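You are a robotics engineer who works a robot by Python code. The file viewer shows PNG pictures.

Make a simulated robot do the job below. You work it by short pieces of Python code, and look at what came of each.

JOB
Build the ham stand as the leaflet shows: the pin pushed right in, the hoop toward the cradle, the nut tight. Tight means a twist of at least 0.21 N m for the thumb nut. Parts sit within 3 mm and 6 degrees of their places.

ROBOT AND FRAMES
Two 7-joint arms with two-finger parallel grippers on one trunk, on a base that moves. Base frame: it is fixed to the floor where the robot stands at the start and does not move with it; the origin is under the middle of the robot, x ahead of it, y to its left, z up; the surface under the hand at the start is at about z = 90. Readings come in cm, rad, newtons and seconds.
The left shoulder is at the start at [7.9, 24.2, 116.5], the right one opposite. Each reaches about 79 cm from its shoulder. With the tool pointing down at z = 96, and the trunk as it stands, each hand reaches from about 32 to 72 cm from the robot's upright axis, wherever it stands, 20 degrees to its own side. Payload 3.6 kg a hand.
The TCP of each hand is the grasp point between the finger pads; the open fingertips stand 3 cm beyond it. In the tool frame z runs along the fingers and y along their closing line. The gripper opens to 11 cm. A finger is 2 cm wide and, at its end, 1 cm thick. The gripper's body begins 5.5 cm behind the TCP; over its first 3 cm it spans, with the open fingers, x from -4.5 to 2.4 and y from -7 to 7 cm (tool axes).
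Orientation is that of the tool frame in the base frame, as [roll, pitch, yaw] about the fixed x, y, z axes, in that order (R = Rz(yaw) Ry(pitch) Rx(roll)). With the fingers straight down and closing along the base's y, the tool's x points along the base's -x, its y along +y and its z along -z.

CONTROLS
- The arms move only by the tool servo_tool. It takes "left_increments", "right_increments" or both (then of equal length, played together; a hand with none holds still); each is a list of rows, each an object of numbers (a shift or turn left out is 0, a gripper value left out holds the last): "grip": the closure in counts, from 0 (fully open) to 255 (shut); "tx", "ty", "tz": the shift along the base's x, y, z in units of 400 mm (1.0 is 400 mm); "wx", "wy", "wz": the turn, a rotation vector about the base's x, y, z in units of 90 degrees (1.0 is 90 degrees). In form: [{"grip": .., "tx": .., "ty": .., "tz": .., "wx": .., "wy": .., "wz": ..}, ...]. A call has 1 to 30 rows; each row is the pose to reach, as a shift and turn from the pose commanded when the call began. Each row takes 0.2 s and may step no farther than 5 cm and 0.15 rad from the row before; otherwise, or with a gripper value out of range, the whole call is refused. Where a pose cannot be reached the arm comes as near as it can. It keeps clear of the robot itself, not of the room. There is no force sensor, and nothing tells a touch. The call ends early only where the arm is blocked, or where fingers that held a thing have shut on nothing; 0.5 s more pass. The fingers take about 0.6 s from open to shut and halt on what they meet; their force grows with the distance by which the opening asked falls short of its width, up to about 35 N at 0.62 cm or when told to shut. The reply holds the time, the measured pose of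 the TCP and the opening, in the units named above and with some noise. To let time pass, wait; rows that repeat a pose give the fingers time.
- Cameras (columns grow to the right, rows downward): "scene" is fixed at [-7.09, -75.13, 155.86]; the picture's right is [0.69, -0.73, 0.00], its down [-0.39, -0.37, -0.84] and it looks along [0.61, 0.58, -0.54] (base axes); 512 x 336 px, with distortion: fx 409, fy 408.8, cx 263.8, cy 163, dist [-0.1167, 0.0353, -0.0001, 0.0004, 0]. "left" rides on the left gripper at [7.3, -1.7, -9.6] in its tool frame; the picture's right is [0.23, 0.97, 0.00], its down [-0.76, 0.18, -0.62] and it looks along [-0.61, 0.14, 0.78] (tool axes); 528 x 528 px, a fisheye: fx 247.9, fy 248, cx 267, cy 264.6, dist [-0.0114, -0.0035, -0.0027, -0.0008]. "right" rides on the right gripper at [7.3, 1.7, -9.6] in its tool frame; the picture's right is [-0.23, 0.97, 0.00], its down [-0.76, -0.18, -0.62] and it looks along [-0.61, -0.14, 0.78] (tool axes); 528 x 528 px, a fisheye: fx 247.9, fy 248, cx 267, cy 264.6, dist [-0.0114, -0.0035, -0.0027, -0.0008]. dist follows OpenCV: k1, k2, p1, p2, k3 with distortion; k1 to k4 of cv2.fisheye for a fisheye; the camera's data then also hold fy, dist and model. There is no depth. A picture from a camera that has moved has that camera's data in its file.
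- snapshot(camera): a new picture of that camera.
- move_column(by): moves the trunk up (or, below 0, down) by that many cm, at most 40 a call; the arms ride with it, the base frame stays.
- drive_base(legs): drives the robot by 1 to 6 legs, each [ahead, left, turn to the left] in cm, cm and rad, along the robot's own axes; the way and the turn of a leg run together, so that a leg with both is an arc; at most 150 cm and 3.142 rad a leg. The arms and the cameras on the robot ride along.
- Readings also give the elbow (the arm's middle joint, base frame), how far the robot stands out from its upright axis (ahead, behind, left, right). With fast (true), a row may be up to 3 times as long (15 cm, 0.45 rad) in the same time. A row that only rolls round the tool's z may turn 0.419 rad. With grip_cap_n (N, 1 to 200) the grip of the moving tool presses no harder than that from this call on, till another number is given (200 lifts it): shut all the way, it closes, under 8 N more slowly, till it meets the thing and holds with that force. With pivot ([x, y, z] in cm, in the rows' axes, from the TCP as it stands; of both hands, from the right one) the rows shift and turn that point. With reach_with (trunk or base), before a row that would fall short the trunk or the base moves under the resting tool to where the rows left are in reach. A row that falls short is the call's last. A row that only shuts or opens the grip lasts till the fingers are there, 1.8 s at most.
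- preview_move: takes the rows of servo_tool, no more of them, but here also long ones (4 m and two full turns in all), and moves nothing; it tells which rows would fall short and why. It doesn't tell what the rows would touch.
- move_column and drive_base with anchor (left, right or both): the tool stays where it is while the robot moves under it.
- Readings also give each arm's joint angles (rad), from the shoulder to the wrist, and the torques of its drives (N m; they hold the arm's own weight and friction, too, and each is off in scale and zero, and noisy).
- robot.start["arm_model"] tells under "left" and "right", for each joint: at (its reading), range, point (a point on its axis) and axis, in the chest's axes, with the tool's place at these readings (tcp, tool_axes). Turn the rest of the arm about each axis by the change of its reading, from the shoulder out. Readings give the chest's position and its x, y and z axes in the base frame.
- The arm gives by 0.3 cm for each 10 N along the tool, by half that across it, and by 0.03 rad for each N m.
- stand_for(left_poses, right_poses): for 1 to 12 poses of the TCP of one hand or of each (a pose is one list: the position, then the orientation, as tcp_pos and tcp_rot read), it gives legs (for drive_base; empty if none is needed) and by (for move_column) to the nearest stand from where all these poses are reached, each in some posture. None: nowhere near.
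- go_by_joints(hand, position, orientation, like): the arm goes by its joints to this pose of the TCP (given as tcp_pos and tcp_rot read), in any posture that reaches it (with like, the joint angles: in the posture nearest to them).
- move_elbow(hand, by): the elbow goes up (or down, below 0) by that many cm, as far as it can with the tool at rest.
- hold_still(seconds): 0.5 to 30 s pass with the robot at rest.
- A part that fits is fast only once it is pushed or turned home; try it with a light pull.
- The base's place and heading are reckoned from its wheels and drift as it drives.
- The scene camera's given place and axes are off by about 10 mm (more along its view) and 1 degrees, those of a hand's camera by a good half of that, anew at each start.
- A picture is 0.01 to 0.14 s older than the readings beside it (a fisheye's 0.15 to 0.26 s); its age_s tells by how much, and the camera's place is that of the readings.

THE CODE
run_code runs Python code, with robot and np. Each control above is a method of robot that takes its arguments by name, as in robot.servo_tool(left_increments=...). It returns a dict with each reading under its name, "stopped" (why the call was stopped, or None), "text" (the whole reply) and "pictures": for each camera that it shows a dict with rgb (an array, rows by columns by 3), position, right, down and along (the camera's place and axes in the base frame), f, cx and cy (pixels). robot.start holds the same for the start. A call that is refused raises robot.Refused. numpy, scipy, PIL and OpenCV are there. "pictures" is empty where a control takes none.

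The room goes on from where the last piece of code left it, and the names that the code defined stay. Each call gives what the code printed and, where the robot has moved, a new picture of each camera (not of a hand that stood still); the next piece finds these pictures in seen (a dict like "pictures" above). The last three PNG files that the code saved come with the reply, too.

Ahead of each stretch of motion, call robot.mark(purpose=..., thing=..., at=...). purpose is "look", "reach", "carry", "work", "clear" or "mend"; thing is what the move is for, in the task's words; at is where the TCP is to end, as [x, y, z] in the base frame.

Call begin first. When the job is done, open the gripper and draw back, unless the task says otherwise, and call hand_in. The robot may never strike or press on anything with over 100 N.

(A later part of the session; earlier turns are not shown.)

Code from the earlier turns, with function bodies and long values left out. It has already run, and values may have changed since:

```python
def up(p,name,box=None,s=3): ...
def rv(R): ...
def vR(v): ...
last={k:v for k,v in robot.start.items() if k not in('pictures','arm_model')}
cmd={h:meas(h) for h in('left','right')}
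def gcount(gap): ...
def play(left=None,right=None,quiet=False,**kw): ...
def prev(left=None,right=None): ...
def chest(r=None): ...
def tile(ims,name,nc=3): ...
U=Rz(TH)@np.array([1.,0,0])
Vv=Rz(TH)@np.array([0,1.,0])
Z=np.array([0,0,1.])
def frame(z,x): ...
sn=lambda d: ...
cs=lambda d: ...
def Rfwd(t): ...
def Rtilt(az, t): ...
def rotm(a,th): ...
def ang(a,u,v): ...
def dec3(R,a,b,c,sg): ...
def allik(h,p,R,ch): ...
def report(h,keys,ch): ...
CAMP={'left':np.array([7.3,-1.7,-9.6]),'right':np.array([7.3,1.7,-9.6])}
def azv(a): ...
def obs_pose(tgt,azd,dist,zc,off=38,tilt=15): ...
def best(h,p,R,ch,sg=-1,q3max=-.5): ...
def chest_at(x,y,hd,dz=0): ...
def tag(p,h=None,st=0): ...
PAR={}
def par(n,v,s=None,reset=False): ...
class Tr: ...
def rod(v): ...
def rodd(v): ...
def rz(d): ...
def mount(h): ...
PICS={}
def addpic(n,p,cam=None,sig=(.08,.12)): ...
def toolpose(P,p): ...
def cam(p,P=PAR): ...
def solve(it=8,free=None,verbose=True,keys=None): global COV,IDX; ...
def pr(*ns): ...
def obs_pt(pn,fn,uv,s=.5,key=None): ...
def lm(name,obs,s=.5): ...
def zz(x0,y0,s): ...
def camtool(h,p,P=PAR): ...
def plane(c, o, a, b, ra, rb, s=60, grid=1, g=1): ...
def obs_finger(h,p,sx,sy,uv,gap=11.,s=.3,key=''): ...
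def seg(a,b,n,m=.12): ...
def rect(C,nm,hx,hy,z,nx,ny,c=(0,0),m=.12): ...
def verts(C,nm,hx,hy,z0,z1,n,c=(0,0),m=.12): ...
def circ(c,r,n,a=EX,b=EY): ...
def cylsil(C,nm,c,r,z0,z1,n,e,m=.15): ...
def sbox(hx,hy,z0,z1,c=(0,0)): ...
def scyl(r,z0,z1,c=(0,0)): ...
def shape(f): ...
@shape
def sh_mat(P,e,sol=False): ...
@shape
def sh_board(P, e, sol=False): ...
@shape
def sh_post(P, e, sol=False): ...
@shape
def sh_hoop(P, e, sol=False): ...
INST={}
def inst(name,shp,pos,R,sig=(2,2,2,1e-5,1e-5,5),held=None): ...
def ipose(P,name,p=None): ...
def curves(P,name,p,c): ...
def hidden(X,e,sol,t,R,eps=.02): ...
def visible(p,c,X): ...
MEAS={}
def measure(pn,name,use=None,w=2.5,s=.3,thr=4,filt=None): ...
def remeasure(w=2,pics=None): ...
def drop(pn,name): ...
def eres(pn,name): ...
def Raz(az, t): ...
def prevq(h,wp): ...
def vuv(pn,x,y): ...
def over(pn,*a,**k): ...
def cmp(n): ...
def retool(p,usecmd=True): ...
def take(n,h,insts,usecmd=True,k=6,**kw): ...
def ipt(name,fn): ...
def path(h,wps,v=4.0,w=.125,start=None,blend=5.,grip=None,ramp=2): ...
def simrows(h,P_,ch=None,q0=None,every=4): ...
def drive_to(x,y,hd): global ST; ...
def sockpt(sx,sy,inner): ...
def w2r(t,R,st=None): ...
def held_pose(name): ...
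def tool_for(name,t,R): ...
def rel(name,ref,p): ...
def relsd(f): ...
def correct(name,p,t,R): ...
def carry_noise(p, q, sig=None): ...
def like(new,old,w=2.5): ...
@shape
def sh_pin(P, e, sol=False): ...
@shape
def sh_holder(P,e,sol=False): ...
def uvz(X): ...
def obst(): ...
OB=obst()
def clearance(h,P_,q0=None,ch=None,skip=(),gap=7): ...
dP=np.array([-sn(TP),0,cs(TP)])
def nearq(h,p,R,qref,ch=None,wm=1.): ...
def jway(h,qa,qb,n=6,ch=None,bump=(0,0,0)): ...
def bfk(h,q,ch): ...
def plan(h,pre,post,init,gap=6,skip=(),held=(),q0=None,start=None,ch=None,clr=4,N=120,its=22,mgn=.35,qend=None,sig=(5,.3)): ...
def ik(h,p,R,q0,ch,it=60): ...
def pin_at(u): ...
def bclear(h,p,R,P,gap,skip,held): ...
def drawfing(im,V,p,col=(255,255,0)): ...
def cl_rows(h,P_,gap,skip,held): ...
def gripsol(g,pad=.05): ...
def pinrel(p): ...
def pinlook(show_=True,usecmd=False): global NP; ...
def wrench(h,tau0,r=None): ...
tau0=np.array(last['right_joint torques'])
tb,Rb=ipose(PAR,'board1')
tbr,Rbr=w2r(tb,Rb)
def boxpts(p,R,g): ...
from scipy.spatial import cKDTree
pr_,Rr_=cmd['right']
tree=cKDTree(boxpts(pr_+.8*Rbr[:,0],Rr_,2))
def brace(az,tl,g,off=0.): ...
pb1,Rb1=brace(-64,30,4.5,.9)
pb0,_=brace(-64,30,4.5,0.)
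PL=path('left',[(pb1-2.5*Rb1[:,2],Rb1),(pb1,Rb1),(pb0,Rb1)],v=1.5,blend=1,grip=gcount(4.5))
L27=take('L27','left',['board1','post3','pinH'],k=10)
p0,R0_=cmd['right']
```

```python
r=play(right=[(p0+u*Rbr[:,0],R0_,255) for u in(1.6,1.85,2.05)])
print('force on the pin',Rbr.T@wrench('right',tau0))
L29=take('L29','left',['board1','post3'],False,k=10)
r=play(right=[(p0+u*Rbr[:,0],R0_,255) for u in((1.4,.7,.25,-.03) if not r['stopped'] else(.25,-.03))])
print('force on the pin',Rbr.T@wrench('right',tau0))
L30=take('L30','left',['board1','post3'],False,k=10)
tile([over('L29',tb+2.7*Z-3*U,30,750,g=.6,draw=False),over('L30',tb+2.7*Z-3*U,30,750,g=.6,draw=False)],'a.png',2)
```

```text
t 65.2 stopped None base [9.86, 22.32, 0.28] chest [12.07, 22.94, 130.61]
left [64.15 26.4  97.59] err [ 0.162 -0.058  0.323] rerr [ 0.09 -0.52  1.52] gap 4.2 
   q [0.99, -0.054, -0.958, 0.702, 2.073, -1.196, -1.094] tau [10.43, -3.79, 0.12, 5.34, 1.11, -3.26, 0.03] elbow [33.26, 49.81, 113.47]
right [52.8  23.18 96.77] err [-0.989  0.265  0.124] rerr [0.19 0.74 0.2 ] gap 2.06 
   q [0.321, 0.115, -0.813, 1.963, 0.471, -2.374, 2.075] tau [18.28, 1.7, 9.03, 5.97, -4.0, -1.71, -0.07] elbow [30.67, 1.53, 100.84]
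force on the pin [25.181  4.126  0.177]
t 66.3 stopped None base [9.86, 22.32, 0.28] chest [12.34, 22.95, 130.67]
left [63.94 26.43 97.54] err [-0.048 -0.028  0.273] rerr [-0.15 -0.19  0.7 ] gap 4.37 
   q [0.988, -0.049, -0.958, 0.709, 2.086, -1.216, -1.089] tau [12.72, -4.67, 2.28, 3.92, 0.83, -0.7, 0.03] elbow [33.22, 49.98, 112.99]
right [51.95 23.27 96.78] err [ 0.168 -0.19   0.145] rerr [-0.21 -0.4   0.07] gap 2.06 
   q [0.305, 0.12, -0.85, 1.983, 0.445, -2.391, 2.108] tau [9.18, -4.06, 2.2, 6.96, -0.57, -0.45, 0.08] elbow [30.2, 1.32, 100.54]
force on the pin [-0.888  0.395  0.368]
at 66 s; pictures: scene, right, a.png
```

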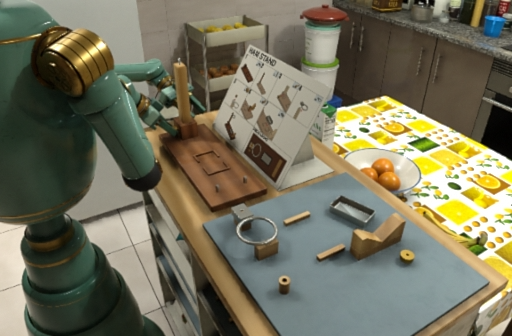

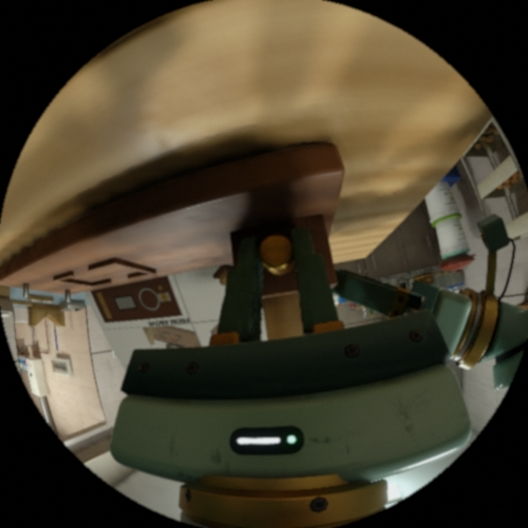

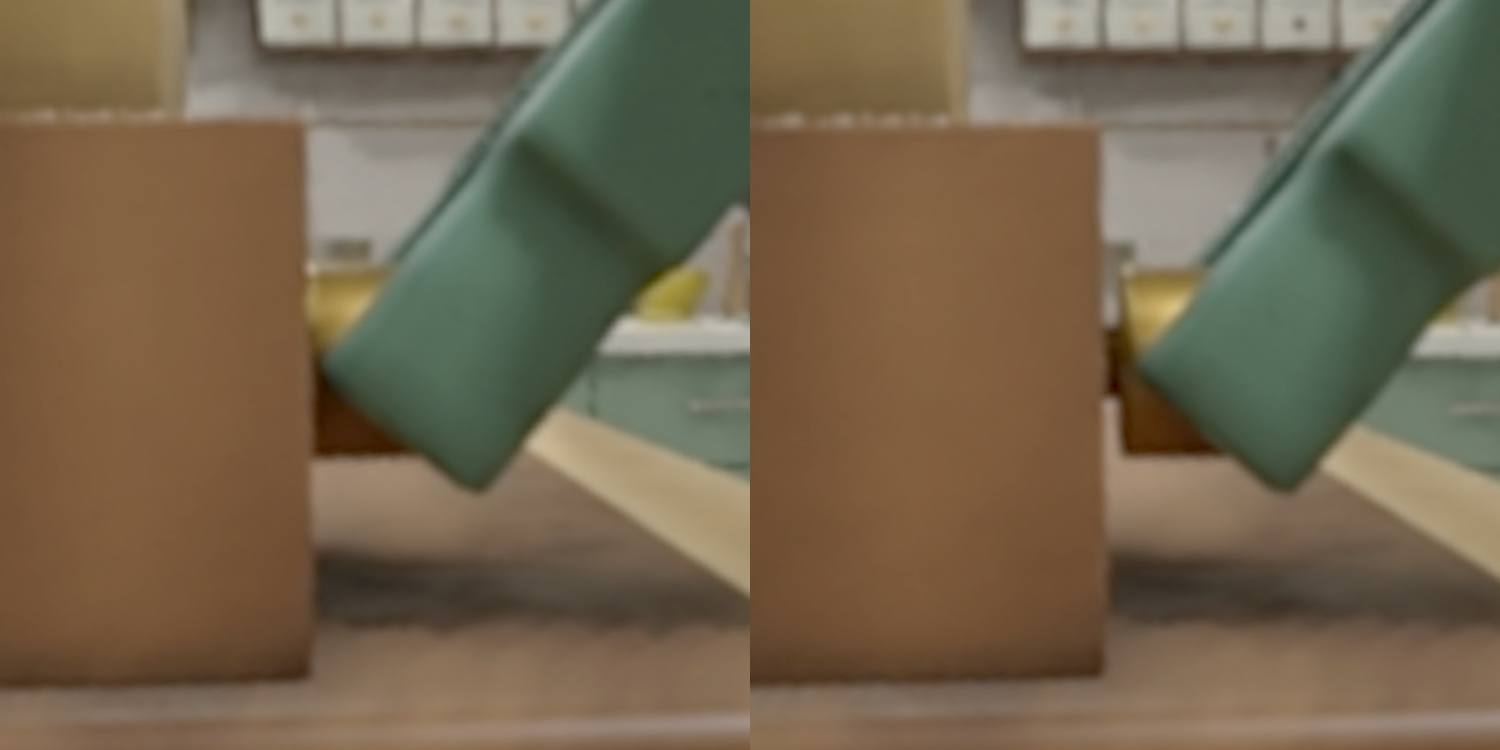

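```python
p0,R0_=cmd['right']
robot.mark(purpose='work',thing='pin',at=(p0-5.3*Rbr[:,0]).tolist())
r=play(right=[(p0-u*Rbr[:,0],R0_,255) for u in(.3,.9,1.8,2.8,3.8,4.6,5.1,5.3)])
print('force on the pin',Rbr.T@wrench('right',tau0))
inst('board2','board',PAR['p_board1'][:3],ipose(PAR,'board1')[1],sig=(.4,.4,.02,1e-5,1e-5,.7))
inst('post4','post',[0,0,0],np.eye(3),sig=(.04,.04,.03,.7,.7,1),held='board2')
inst('pinH2','pin',PAR['p_pinH'][:3]-.18*dP,held_pose('pinH')[1],sig=(.15,.04,.15,.4,2,.4),held='tool')
def pair(n,insts,usecmd=True):
    a,b='R%d'%n,'L%d'%n
    R=take(a,'right',insts,usecmd,k=10);L=take(b,'left',insts,False,k=10);L['with']=a;return R,L
R31,L31=pair(31,['board2','post4','pinH2'])
measure('R31','post4','v',w=3.5);measure('L31','post4','v',w=3.5);measure('L31','board2','s[tbv]',w=3.5);measure('R31','board2','sv|sb',w=3);solve(5)
measure('L31','pinH2','s|end',w=4);measure('R31','pinH2','top',w=2,filt=lambda X,l:X[:,0]>0);solve(6);remeasure(1.8,['R31','L31']);solve(6)
def pinrel(p,pin='pinH2',bd='board2'):
    t,R=ipose(PAR,pin,p);a,Q=ipose(PAR,bd,p);o=np.array([-PAR['d_sock'][0]/2,0,PAR['d_shole'][0]])
    return np.r_[Q.T@(t-R[:,2]*(PAR['d_pin'][1]+PAR['d_pin'][3])-a)-o,Q.T@(t-R[:,2]*PAR['d_pin'][1]-a)-o]
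pr('p_board2','p_pinH2','n_R31','n_L31');print(relsd(lambda:pinrel(R31)))
for k in MEAS:
    if k[0] in('R31','L31'):eres(*k)
tile([over('R31',tb+2.7*Z-2.65*U,30,750,g=.55),over('L31',tb+2.7*Z-3*U,55,750,g=.6)],'a.png',2)
```

```text
t 68.3 stopped None base [9.86, 22.32, 0.28] chest [12.33, 22.94, 130.7]
left [63.93 26.43 97.55] err [-0.058 -0.028  0.283] rerr [-0.11 -0.12  0.48] gap 4.42 
   q [0.99, -0.049, -0.958, 0.707, 2.086, -1.218, -1.091] tau [12.6, -4.3, 2.1, 4.46, 0.77, -0.58, 0.1] elbow [33.22, 49.98, 112.99]
right [46.72 24.83 96.76] err [ 0.052 -0.021  0.152] rerr [-0.18 -0.29  0.07] gap 2.06 
   q [0.202, 0.049, -0.925, 2.032, 0.363, -2.48, 2.173] tau [8.03, -5.31, 1.43, 6.64, -0.61, -0.51, 0.07] elbow [26.5, 2.37, 99.89]
force on the pin [-3.601 -1.01   1.731]
its 5 step 0.0047
its 6 step 0.0023
its 6 step 0.0047
p_board2 [57.19  21.277 92.162  0.     0.     0.082] +- [0.136 0.113 0.02  0.    0.    0.459]
p_pinH2 [ 0.322 -0.055  1.926  0.044 -0.432  0.053] +- [0.057 0.023 0.09  0.398 0.391 0.398]
n_R31 [-0.012 -0.057 -0.008  0.026 -0.183 -0.102] +- [0.091 0.085 0.06  0.259 0.245 0.267]
n_L31 [ 0.012  0.069 -0.106 -0.043 -0.042 -0.03 ] +- [0.09  0.084 0.049 0.262 0.173 0.261]
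(array([-1.185,  0.039,  0.017, -5.864,  0.027, -0.056]), array([0.031, 0.057, 0.03 , 0.037, 0.069, 0.034]))
R31 post4 v--:0.05(5)
L31 post4 v--:0.03(6) v-+:0.03(4) v++:-0.06(5)
L31 board2 sty+:0.35(7) sby+:-0.13(8) sv-+:-0.22(7) sv++:0.33(5)
R31 board2 sbx-:0.62(1) sv-+:0.01(8)
L31 pinH2 sa:0.05(16) sb:-0.15(16) end:-0.13(12)
R31 pinH2 top:0.06(6)
at 68 s; pictures: scene, right, a.png
```

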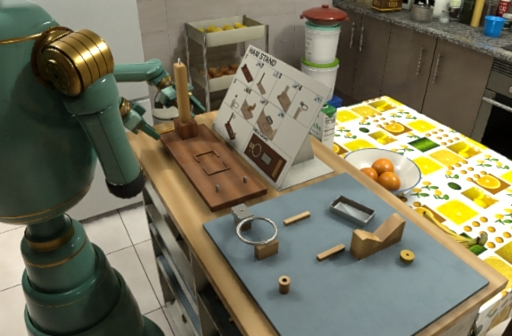

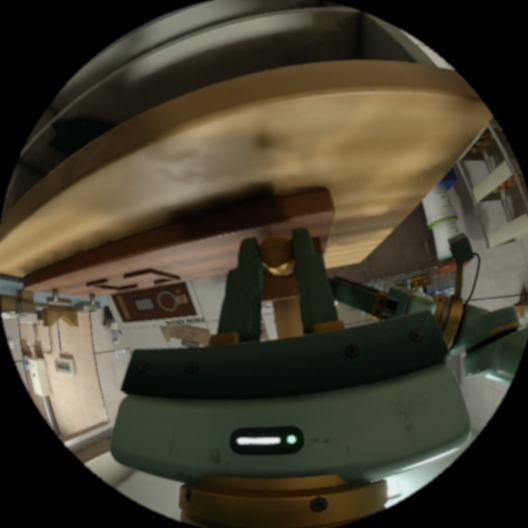

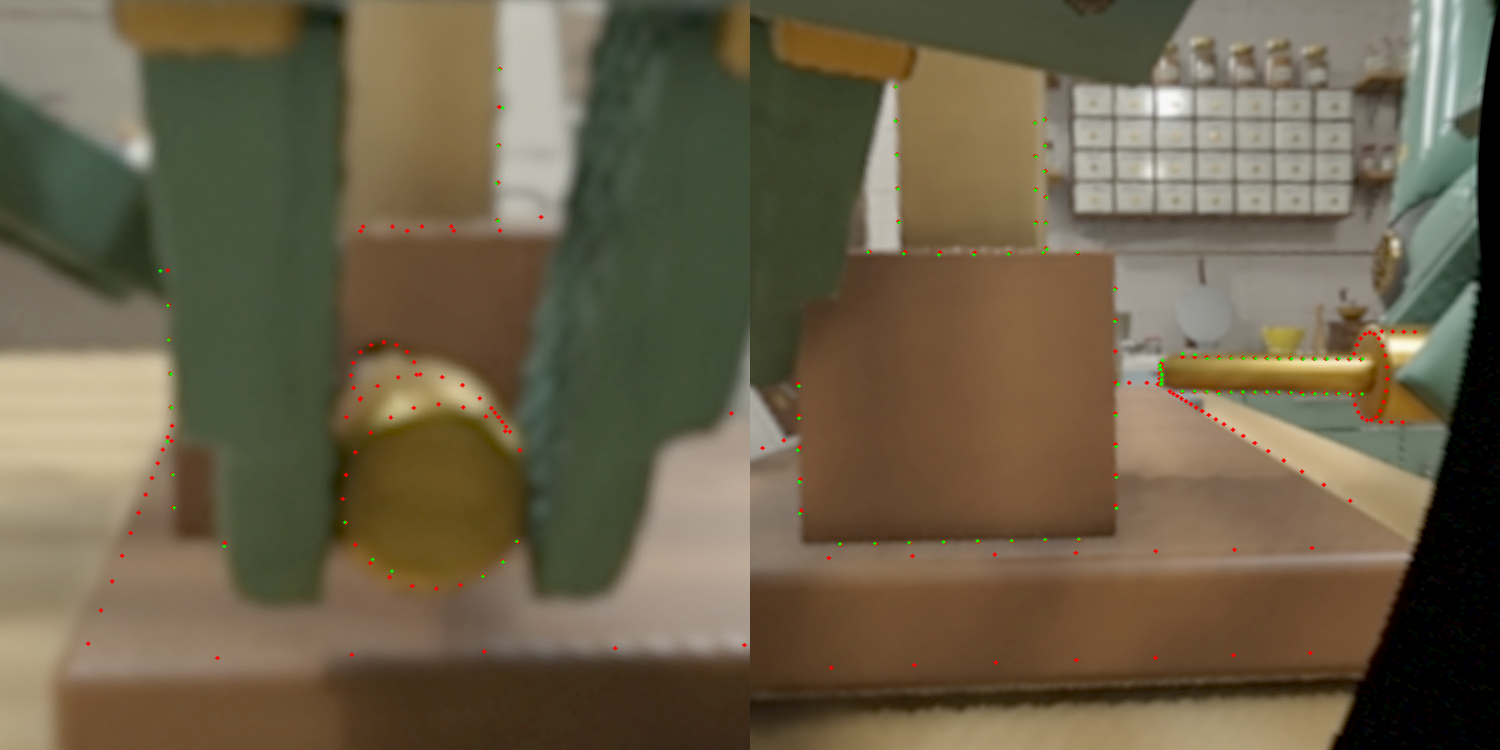

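```python
robot.mark(purpose='work',thing='pin',at=(p0+.3*Rbr[:,0]).tolist())
r=play(right=[(p0+Rbr@np.array([-u,-.08*min(1,u/3),0]),R0_,255) for u in(5.05,4.7,4.35,4.0,3.6,3.15,2.7,2.1,1.5,.95,.5,.15,0)])
print('force on the pin',Rbr.T@wrench('right',tau0))
L32=take('L32','left',['board2','post4'],False,k=10)
tile([over('L30',tb+2.7*Z-3*U,30,750,g=.6,draw=False),over('L32',tb+2.7*Z-3*U,30,750,g=.6,draw=False)],'a.png',2)
```

```text
t 71.6 stopped None base [9.86, 22.32, 0.28] chest [12.34, 22.94, 130.67]
left [63.93 26.43 97.55] err [-0.058 -0.028  0.283] rerr [-0.11 -0.12  0.48] gap 4.42 
   q [0.99, -0.049, -0.96, 0.709, 2.086, -1.218, -1.087] tau [12.48, -4.26, 2.17, 4.48, 0.88, -0.59, 0.05] elbow [33.22, 49.98, 112.99]
right [51.75 23.49 96.75] err [-0.032  0.03   0.115] rerr [-0.18 -0.29  0.07] gap 2.06 
   q [0.305, 0.119, -0.852, 1.984, 0.45, -2.398, 2.114] tau [9.46, -4.1, 2.13, 7.03, -0.64, -0.43, 0.08] elbow [30.08, 1.29, 100.67]
force on the pin [-0.61   0.743  0.674]
at 72 s; pictures: scene, right, a.png
```

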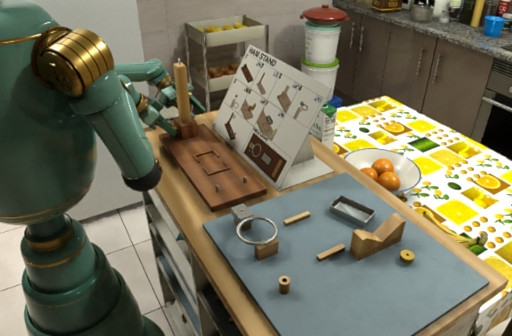

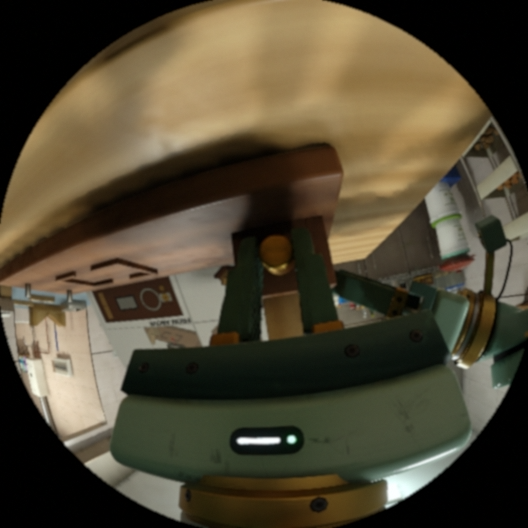

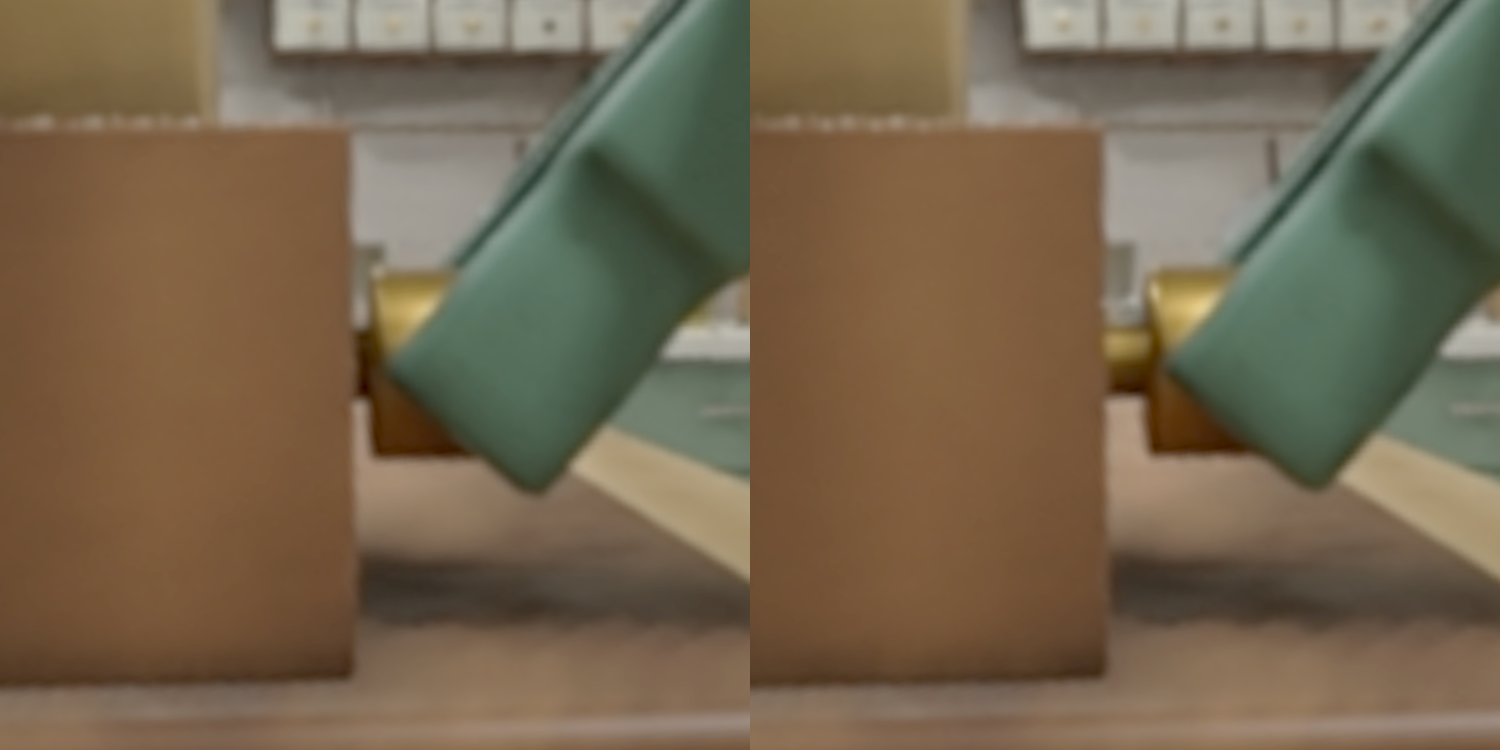

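```python
tau1=np.array(last['right_joint torques']);ims=[]
for i,us in enumerate([(.2,.5,.85,1.2,1.5,1.65),(1.1,.6,.38),(.18,)]):
    r=play(right=[(p0+u*Rbr[:,0],R0_,255) for u in us],quiet=True)
    print(us[-1],r['stopped'],'force',Rbr.T@wrench('right',tau1),last['right_joint torques'])
    take('L33%d'%i,'left',['board2','post4'],False,k=10);ims.append(over('L33%d'%i,tb+2.7*Z-3*U,20,500,g=.6,draw=False))
    if r['stopped'] or (Rbr.T@wrench('right',tau1))[0]<-1.8: break
tile(ims,'a.png',3)
```

```text
1.65 None force [18.256  1.795  0.491] [15.98, 0.2, 7.53, 6.6, -3.1, -1.52, -0.04]
0.38 None force [ 0.284 -0.489 -0.788] [9.04, -3.99, 2.15, 6.6, -0.66, -0.48, 0.12]
0.18 None force [ 0.11  -1.447 -0.858] [8.85, -3.21, 2.48, 6.85, -0.63, -0.6, 0.1]
at 75 s; pictures: scene, a.png
```

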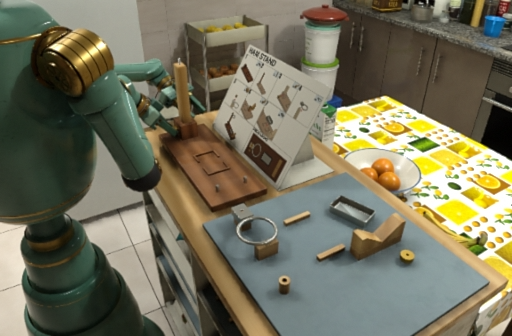

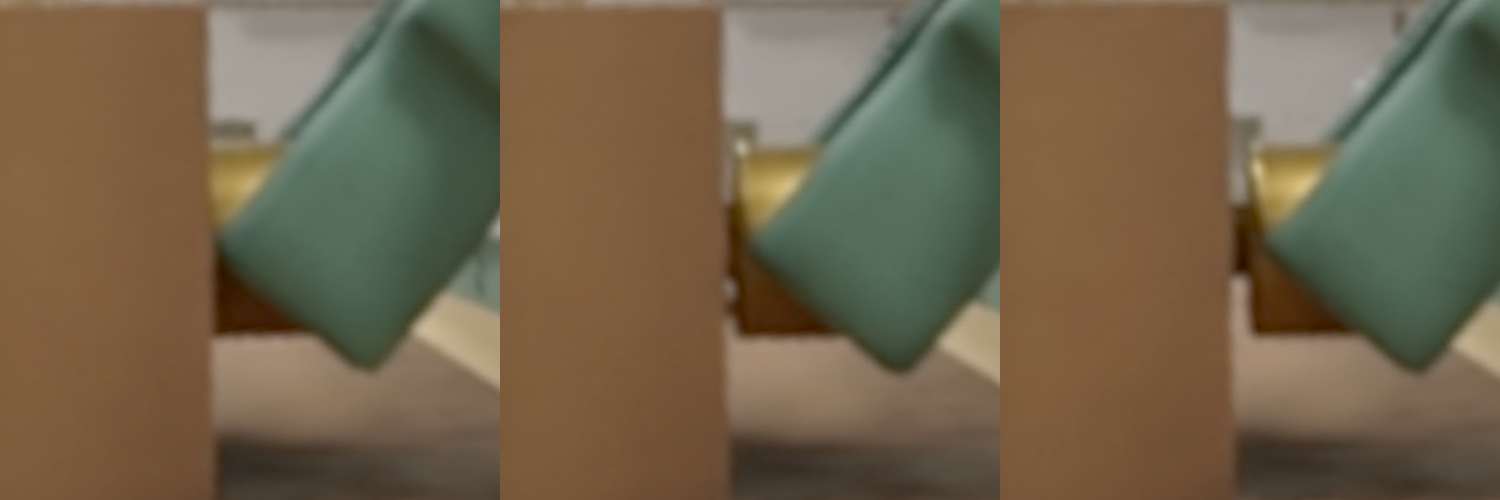

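```python
r=play(right=[(p0+u*Rbr[:,0],R0_,255) for u in(.5,.8,.95)]+[(p0+.95*Rbr[:,0],R0_,gcount(3.6))])
L34=take('L34','left',['board2','post4'],False,k=10);R34=take('R34','right',['board2','post4'],False,k=10)
tile([over('R34',tb+2.7*Z-3*U,35,750,g=.6,draw=False),over('L34',tb+2.7*Z-3*U,30,750,g=.6,draw=False)],'a.png',2)
# hoop model
par('d_cap',[3.37,4.66,2.1,.33],.3,True);par('d_ring',[6.92,-.25,4.12,.3],[.3,.2,.2,.05],True)
for n in('R3','R4','R5','R6','R7'): measure(n,'hoop0','t|h|bx|r',w=2)
measure('R19','hoop0','t|h|r',w=3);solve(6);remeasure(1.5,['R3','R4','R5','R6','R7','R19']);solve(6);pr('p_hoop0','d_cap','d_ring','st1','n_R19')
th,Rh=ipose(PAR,'hoop0')
tile([over('R6',th-1*Z-2*Vv,50,750),over('R19',th-1*Z-2*Vv,40,750,upv=U)],'b.png',2)
```

```text
t 75.8 stopped None base [9.85, 22.32, 0.28] chest [12.18, 22.99, 130.6]
left [63.98 26.53 97.53] err [-0.008  0.072  0.263] rerr [ 0.03 -0.21  0.74] gap 4.37 
   q [0.99, -0.049, -0.96, 0.709, 2.084, -1.216, -1.089] tau [12.34, -3.69, 2.3, 4.58, 0.96, -0.84, 0.09] elbow [33.41, 49.93, 113.22]
right [52.27 23.19 96.9 ] err [-0.429 -0.021  0.26 ] rerr [0.17 0.33 0.04] gap 3.56 
   q [0.311, 0.113, -0.826, 1.974, 0.454, -2.381, 2.084] tau [11.03, -2.37, 3.98, 6.02, -1.49, -0.96, 0.01] elbow [30.34, 1.65, 100.9]
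its 6 step 0.0031
its 6 step 0.0024
p_hoop0 [ 41.274 -21.728  95.584   0.      0.     -0.804] +- [0.047 0.046 0.046 0.    0.    0.184]
d_cap [3.342 4.681 1.89  0.332] +- [0.013 0.012 0.017 0.006]
d_ring [ 6.936 -0.258  4.124  0.282] +- [0.016 0.027 0.012 0.006]
st1 [-0.42  -0.392 -0.081 -0.002  0.268 -0.1  ] +- [0.105 0.105 0.078 0.078 0.087 0.11 ]
n_R19 [-0.085  0.029  0.168 -0.03   0.394  0.165] +- [0.069 0.074 0.077 0.237 0.235 0.186]
at 76 s; pictures: scene, right, a.png, b.png
```

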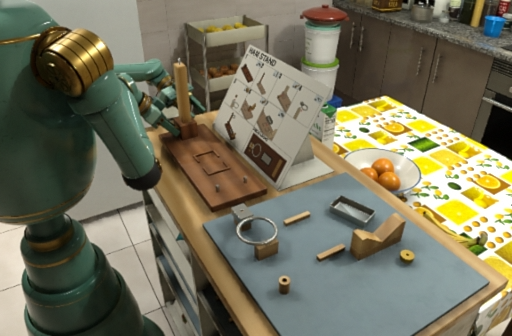

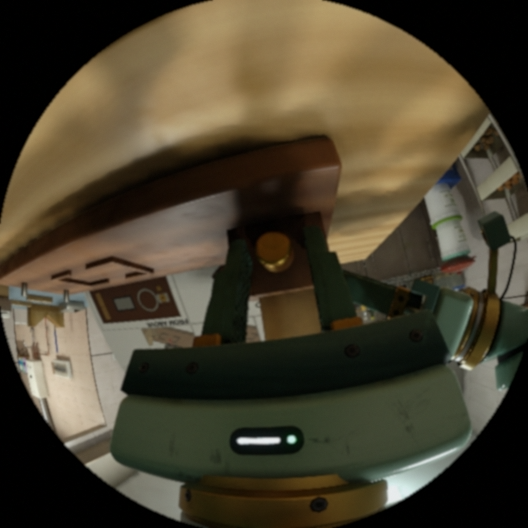

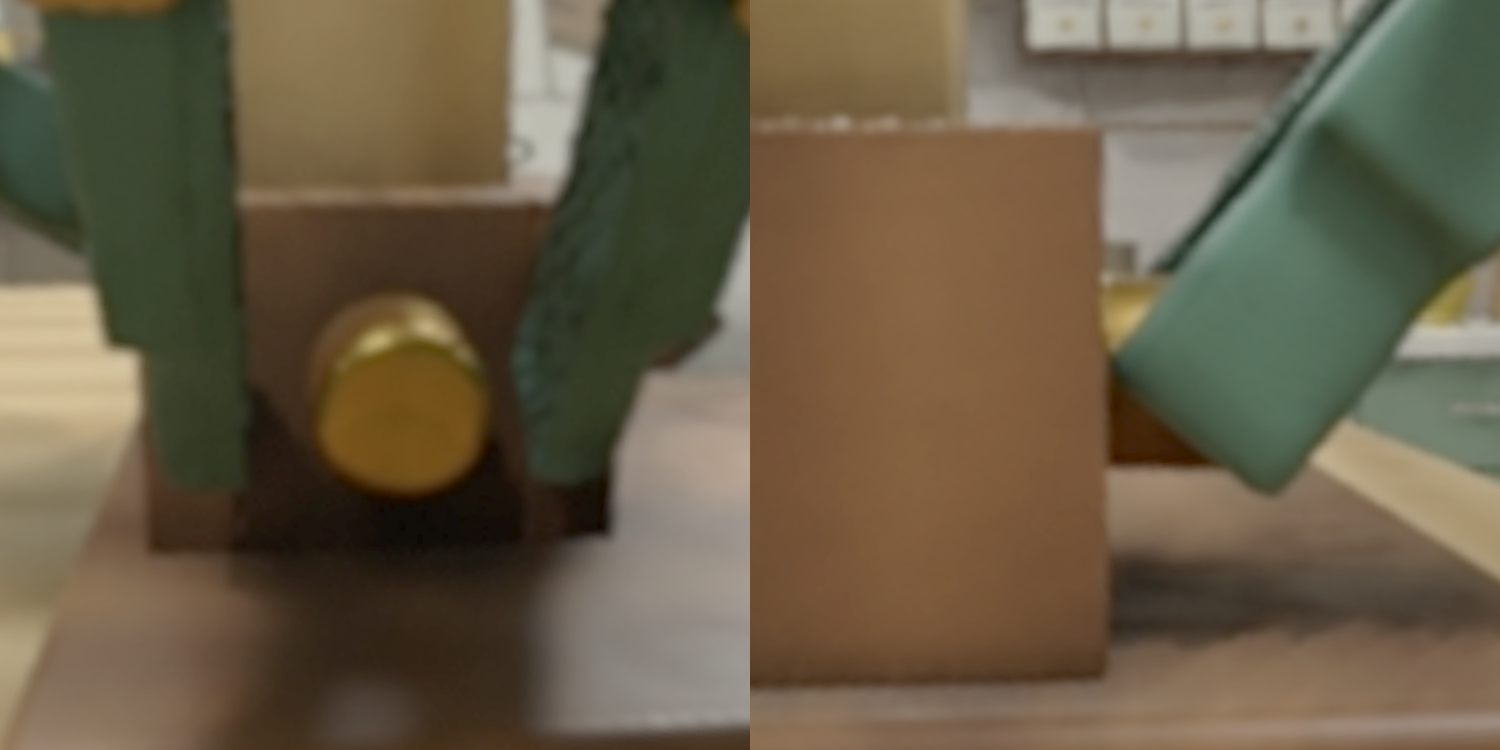

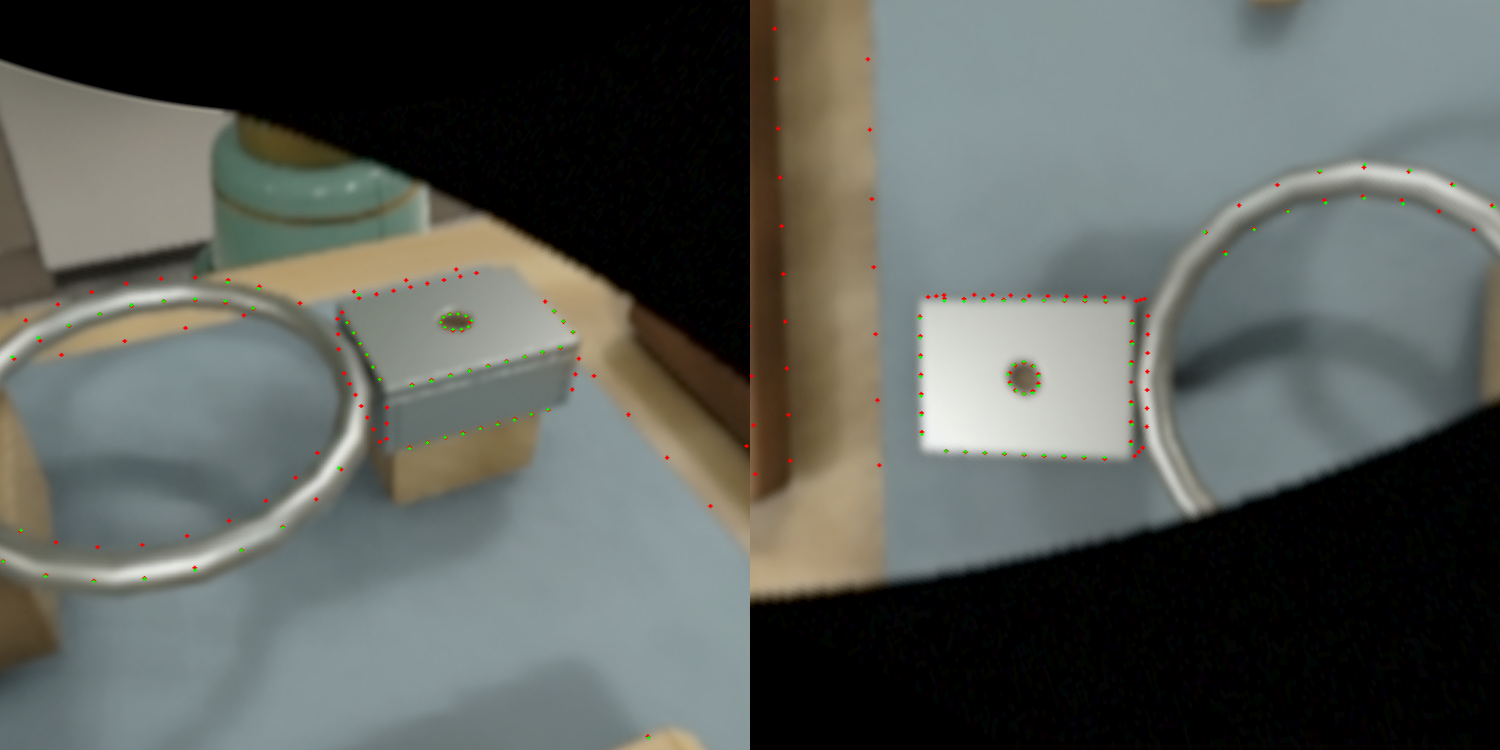

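```python
tb,Rb=ipose(PAR,'board2');tbr,Rbr=w2r(tb,Rb)
OB['pinhead']=(np.array([-4.8,-1.1,92.]),np.array([-2,1.1,96.]));OB['pin'][1][2]=94.2
inst('hoopH','hoop',[-.4,0,.8],frame([0,0,-1],[0,-1,0]),sig=(.1,.04,.1,.3,1,.3),held='tool');print(INST['hoopH']['R'])
pgh,Rgh=w2r(*tool_for('hoopH',th,Rh));print(pgh,Rgh)
p0,R0_=cmd['right'];pw=p0-3*U+2.5*Z
wp=plan('right',[(pw,R0_)],[(pgh+6*Z,Rgh)],[([52,5,104],Raz(10,60)),([48,-12,103],Raz(45,80))],gap=6,clr=4.5,mgn=.25,its=25)
PR=path('right',wp,blend=3);PR=[(p,R,gcount(3.6 if i<4 else 6)) for i,(p,R,_) in enumerate(PR)];qe=simrows('right',PR,every=3);cl_rows('right',PR,4,[],[]);print(prevq('right',PR))
ph,Rhh=w2r(*tool_for('hoopH',tb+(22.83+1.9+1.9+1.0)*Z,Rb))
heldh=[[x,y,1,.5] for x,y in[(10.6,0),(6.5,4.1),(6.5,-4.1),(9.4,3),(9.4,-3),(-2.7,1.7),(-2.7,-1.7)]]
wh=plan('right',[(pgh,Rgh),(pgh+4*Z,Rgh)],[(ph+1.5*Z-3*Vv,Rhh),(ph,Rhh)],[([50,-12,108],Rgh),([55,5,120],Rgh)],gap=3.4,held=heldh,q0=qe,start=wp[-1],skip=['hoop'],mgn=.25)
simrows('right',path('right',wh,start=wp[-1]),q0=qe,every=3);print(prevq('right',wp+wh))
po,Ro=obs_pose(tbr,38,21,116,off=33,tilt=22)
pl,Rl_=cmd['left']
PL=path('left',[(pl+Rl_@[0,1,-.5],Rl_),(pl+Rl_@[-1,1.5,-8],Rl_),(po+[6,4,-4],vR(.4*rv(Rl_@Ro.T))@Ro),(po,Ro)],v=2.2,w=.09,blend=2);simrows('left',PL)
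print('hands apart',[round(cKDTree(boxpts(*PR[min(i,len(PR)-1)][:2],2)).query(boxpts(p,R,2))[0].min(),1) for i,(p,R,_) in enumerate(PL)],cKDTree(boxpts(ph-4*Z,Rhh,2)).query(boxpts(po,Ro,2))[0].min())
```

```text
[[ 0. -1.  0.]
 [-1. -0.  0.]
 [ 0. -0. -1.]]
[ 41.682 -21.666  96.612] [[-0.262 -0.965  0.005]
 [-0.965  0.262  0.   ]
 [-0.001 -0.005 -1.   ]]
cost 35.6 [array([ 53.,  11., 106.]), array([ 50.,   1., 104.])]
   2 [ 0.26  0.11 -0.79  2.14  0.54 -2.49  1.99] elbow [ 29.   1. 100.] wrist [ 39.  24. 115.]
   5 [ 0.27  0.31 -0.61  2.33  0.94 -2.39  1.68] elbow [ 31.  -5. 101.] wrist [ 41.  17. 118.]
   8 [ 0.31  0.51 -0.39  2.35  1.39 -2.25  1.35] elbow [ 34. -11. 104.] wrist [ 46.  10. 121.]
   11 [ 0.36  0.66 -0.23  2.23  1.84 -2.2   0.99] elbow [ 36. -15. 107.] wrist [ 51.   4. 123.]
   14 [ 0.15  0.84  0.    2.23  2.07 -2.23  0.66] elbow [ 32. -21. 110.] wrist [ 51.  -3. 122.]
   17 [-0.29  0.89  0.45  2.29  2.15 -2.35  0.38] elbow [ 24. -25. 112.] wrist [ 47. -11. 122.]
   20 [-0.55  0.74  0.83  2.26  2.16 -2.58  0.09] elbow [ 16. -24. 112.] wrist [ 43. -19. 122.]
   22 [-0.58  0.67  0.92  2.24  2.13 -2.66 -0.03] elbow [ 15. -23. 111.] wrist [ 42. -22. 122.]
  rows 23 err 0.001 margin 0.15 maxdq 0.16
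[0.4 1.2 1.5 1.8 2.  2.7 3.  3.1 3.5 4.1 5.  6.  7.6 8.6 9.1 8.5 8.2 8.  7.8 6.1 4.1 3.9 3.8]
every row is in reach
cost 29.9 [array([ 49.,  -9., 111.]), array([ 54.,   2., 117.])]
   2 [-0.44  0.51  0.85  2.18  1.97 -2.72 -0.15] elbow [ 15. -19. 107.] wrist [ 42. -22. 117.]
   5 [-0.5   0.9   0.76  2.29  2.22 -2.52  0.19] elbow [ 21. -27. 114.] wrist [ 45. -16. 125.]
   8 [-0.12  1.31  0.36  2.29  2.28 -2.18  0.33] elbow [ 30. -29. 123.] wrist [ 50.  -8. 131.]
   11 [ 1.03  1.12 -0.64  2.18  2.49 -2.44  0.81] elbow [ 42. -22. 124.] wrist [ 53.   1. 136.]
   14 [ 1.47  0.76 -1.05  1.95  2.64 -2.57  1.16] elbow [ 49. -12. 128.] wrist [ 56.  14. 140.]
   17 [ 1.53  0.52 -1.13  1.74  2.59 -2.59  1.21] elbow [ 52.  -5. 129.] wrist [ 57.  21. 140.]
  rows 18 err 0.001 margin 0.14 maxdq 0.57
every row is in reach
   3 [ 1.03  0.05 -0.94  0.79  2.15 -1.33 -1.01] elbow [ 33.  53. 114.] wrist [ 61.  47. 110.]
   7 [ 1.    0.34 -0.96  1.32  1.95 -1.06 -0.62] elbow [ 29.  62. 114.] wrist [ 56.  51. 116.]
   11 [ 1.03  0.55 -0.98  1.72  1.45 -0.85  0.05] elbow [ 26.  67. 116.] wrist [ 50.  52. 123.]
   15 [ 0.9   0.47 -0.9   2.11  0.83 -1.26  0.91] elbow [ 26.  65. 113.] wrist [ 42.  44. 126.]
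   17 [ 0.88  0.41 -0.9   2.18  0.75 -1.43  1.07] elbow [ 26.  63. 112.] wrist [ 40.  42. 126.]
  rows 18 err 0.001 margin 0.31 maxdq 0.24
hands apart [np.float64(3.3), np.float64(5.2), np.float64(6.1), np.float64(7.2), np.float64(8.9), np.float64(10.5), np.float64(12.0), np.float64(13.7), np.float64(15.6), np.float64(17.6), np.float64(19.6), np.float64(21.4), np.float64(22.5), np.float64(24.4), np.float64(26.7), np.float64(29.0), np.float64(31.7), np.float64(34.8)] 3.30740136481676
at 76 s; pictures: scene
```

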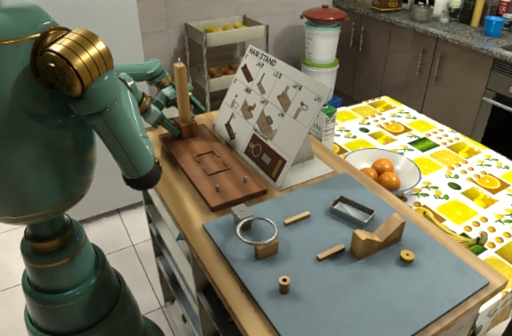

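```python
wp2=[(p0-4.5*U+2.5*Z,R0_),(wp[1][0]-1.5*U-1*Z,wp[1][1])]+wp[2:]
PR=path('right',wp2,blend=3);PR=[(p,R,gcount(3.6 if i<6 else 6)) for i,(p,R,_) in enumerate(PR)];simrows('right',PR,every=0);cl_rows('right',PR,4,[],[])
PL+=[PL[-1]]*(len(PR)-len(PL))
tx=prev(left=PL,right=PR)['text']
if tx.startswith('every'):
    robot.mark(purpose='reach',thing='hoop',at=pgh.tolist())
    r=play(left=PL,right=PR)
    R35=take('R35','right',['mat','hoop0','board2'],k=8);L35=take('L35','left',['board2','post4'],k=12)
    tile([over('R35',th-2*Vv,50,750,upv=U),over('L35',tb+22*Z,30,750)],'a.png',2)
```

```text
rows 23 err 0.001 margin 0.12 maxdq 0.16
[0.4 1.5 2.6 2.6 2.8 2.9 3.4 4.1 4.7 5.1 5.7 6.6 7.4 8.5 8.8 8.4 8.2 8.  7.8 6.2 4.1 3.9 3.8]
every row is in reach
t 81.6 stopped None base [9.85, 22.32, 0.28] chest [12.23, 22.71, 130.74]
left [ 56.22  36.1  119.59] err [-0.237 -0.061  0.418] rerr [ 0.01 -0.2   0.08] gap 4.51 
   q [0.908, 0.436, -0.935, 2.185, 0.75, -1.419, 1.107] tau [11.02, -0.33, 5.94, 2.45, -0.35, 0.5, 0.07] elbow [26.38, 63.71, 112.63]
right [ 41.66 -21.8  102.69] err [-0.022 -0.134  0.078] rerr [0.53 0.28 0.18] gap 5.98 
   q [-0.679, 0.73, 0.934, 2.229, 2.046, -2.456, -0.145] tau [1.21, 6.24, 5.31, 3.79, -0.01, -0.07, 0.03] elbow [13.9, -25.23, 113.08]
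at 82 s; pictures: scene, right, left, a.png
```

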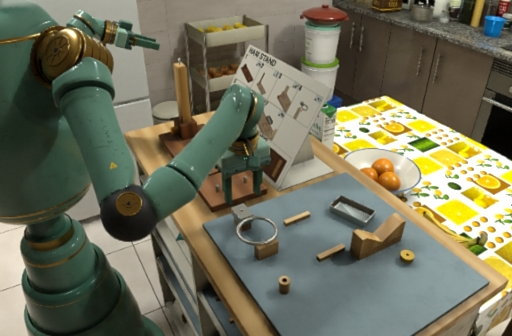

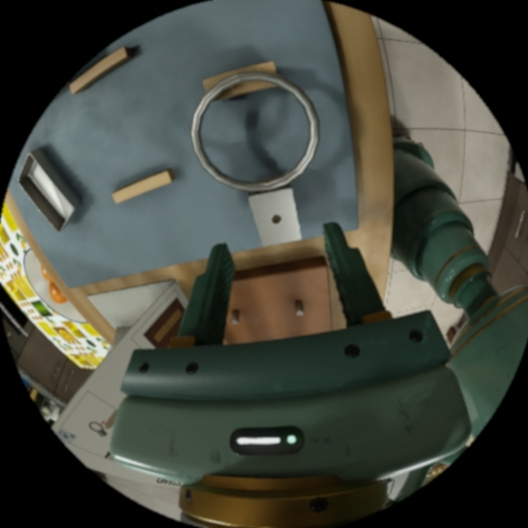

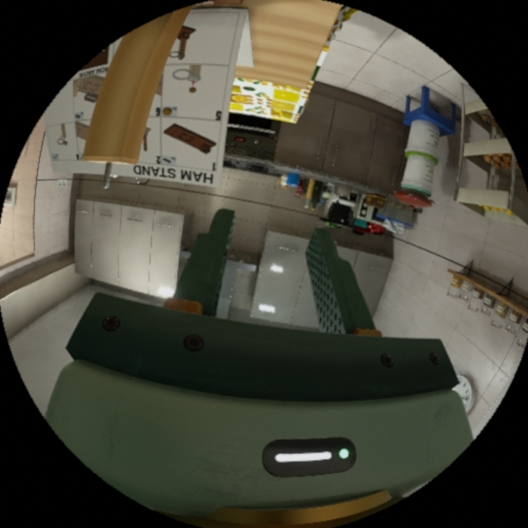

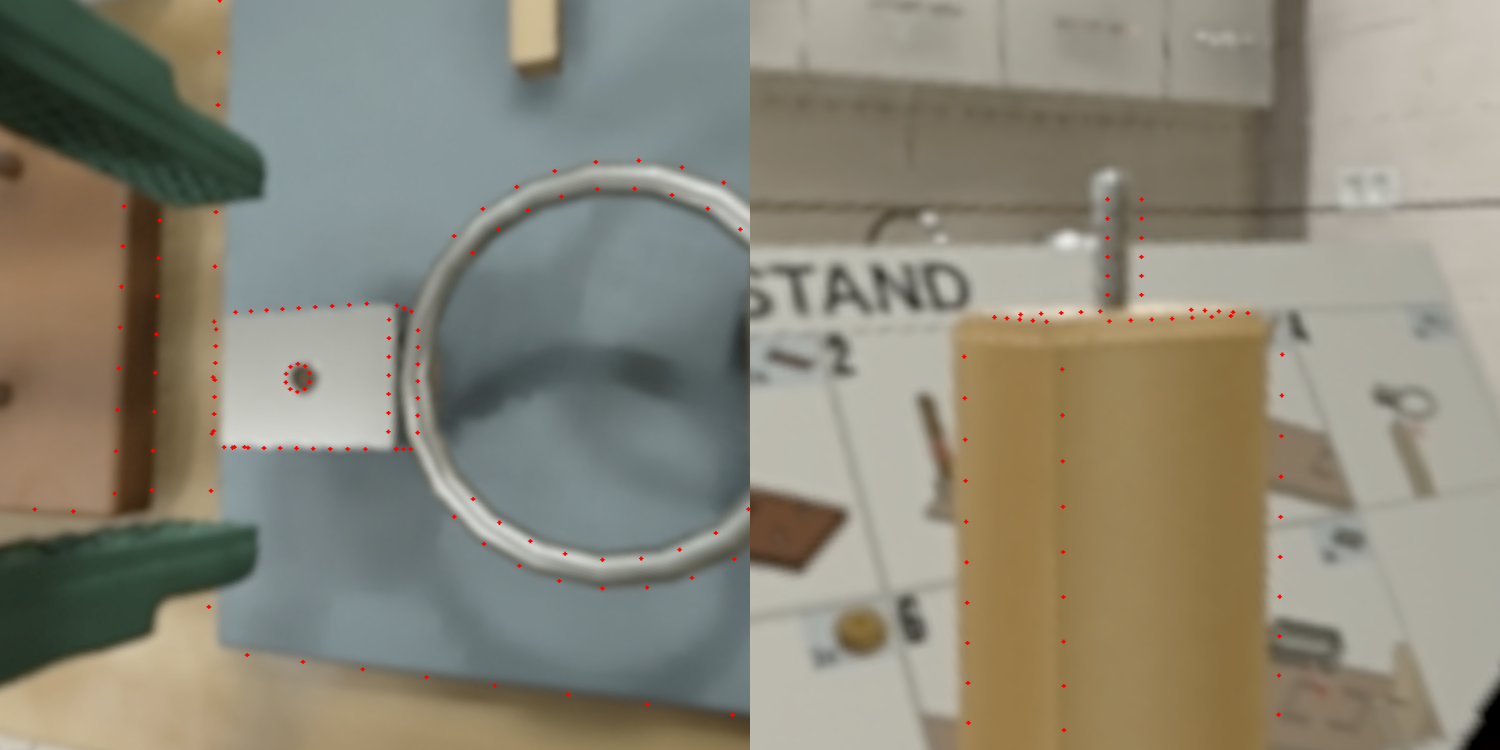

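```python
measure('R35','hoop0','t|h|r',w=2.5);solve(5);remeasure(1.5,['R35']);solve(5);pr('n_R35');eres('R35','hoop0')
th,Rh=ipose(PAR,'hoop0');pgh,Rgh=correct('hoopH',R35,th,Rh);print(pgh,np.degrees(rv(Rgh@cmd['right'][1].T)))
r=play(right=path('right',[(pgh,Rgh)],v=2.5,grip=gcount(5.2))+[(pgh,Rgh,gcount(4.6)),(pgh,Rgh,255),(pgh,Rgh,255)])
R36=take('R36','right',['mat','hoop0','board2'],k=8)
if abs(last['right_finger_gap']-3.3)<.3:
    robot.mark(purpose='carry',thing='hoop',at=(ph-4.5*Z).tolist())
    r=play(right=[(pgh+d*Z,Rgh,255) for d in(.3,.9,1.8,2.8,3.6,4)])
    R37=take('R37','right',['mat','hoopH','board2'],k=8)
    tile([over('R36',th-3*Vv,70,750,upv=U),over('R37',th-3*Vv+4*Z,70,750,upv=U)],'a.png',2)
```

```text
its 5 step 0.0147
its 4 step 0.0027
n_R35 [-0.007  0.005  0.246 -0.098 -0.021  0.05 ] +- [0.055 0.058 0.06  0.226 0.261 0.177]
R35 hoop0 tx-:-0.15(9) tx+:0.22(9) ty-:-0.16(7) ty+:0.02(7) hole:-0.06(10) ro:0.27(20) ri:0.02(17)
[ 41.686 -21.648  96.222] [-0.151 -0.149 -0.163]
t 84.1 stopped None base [9.85, 22.32, 0.28] chest [12.21, 22.73, 130.7]
left [ 56.19  36.11 119.6 ] err [-0.267 -0.051  0.428] rerr [ 0.01 -0.2   0.08] gap 4.51 
   q [0.908, 0.436, -0.935, 2.185, 0.75, -1.419, 1.107] tau [10.79, -0.4, 6.0, 2.35, -0.35, 0.43, 0.07] elbow [26.56, 63.72, 112.46]
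right [ 41.61 -21.77  96.35] err [-0.076 -0.122  0.128] rerr [ 0.27 -0.01  0.23] gap 3.32 
   q [-0.571, 0.576, 0.784, 2.143, 1.728, -2.337, -0.375] tau [1.24, 6.66, 4.93, 4.88, -0.06, -0.06, 0.13] elbow [13.1, -21.49, 109.02]
t 85.6 stopped None base [9.86, 22.32, 0.28] chest [12.25, 22.7, 130.74]
left [ 56.24  36.09 119.58] err [-0.217 -0.071  0.408] rerr [ 0.01 -0.2   0.08] gap 4.51 
   q [0.908, 0.436, -0.935, 2.185, 0.75, -1.417, 1.107] tau [10.97, -0.18, 6.01, 2.07, -0.31, 0.48, 0.05] elbow [26.26, 63.69, 112.62]
right [ 41.75 -21.71 100.24] err [ 0.064 -0.062  0.018] rerr [0.36 0.09 0.23] gap 3.32 
   q [-0.665, 0.688, 0.866, 2.208, 1.901, -2.36, -0.244] tau [0.84, 7.0, 5.9, 4.45, 0.01, -0.15, 0.03] elbow [13.42, -24.23, 112.51]
at 86 s; pictures: scene, right, a.png
```

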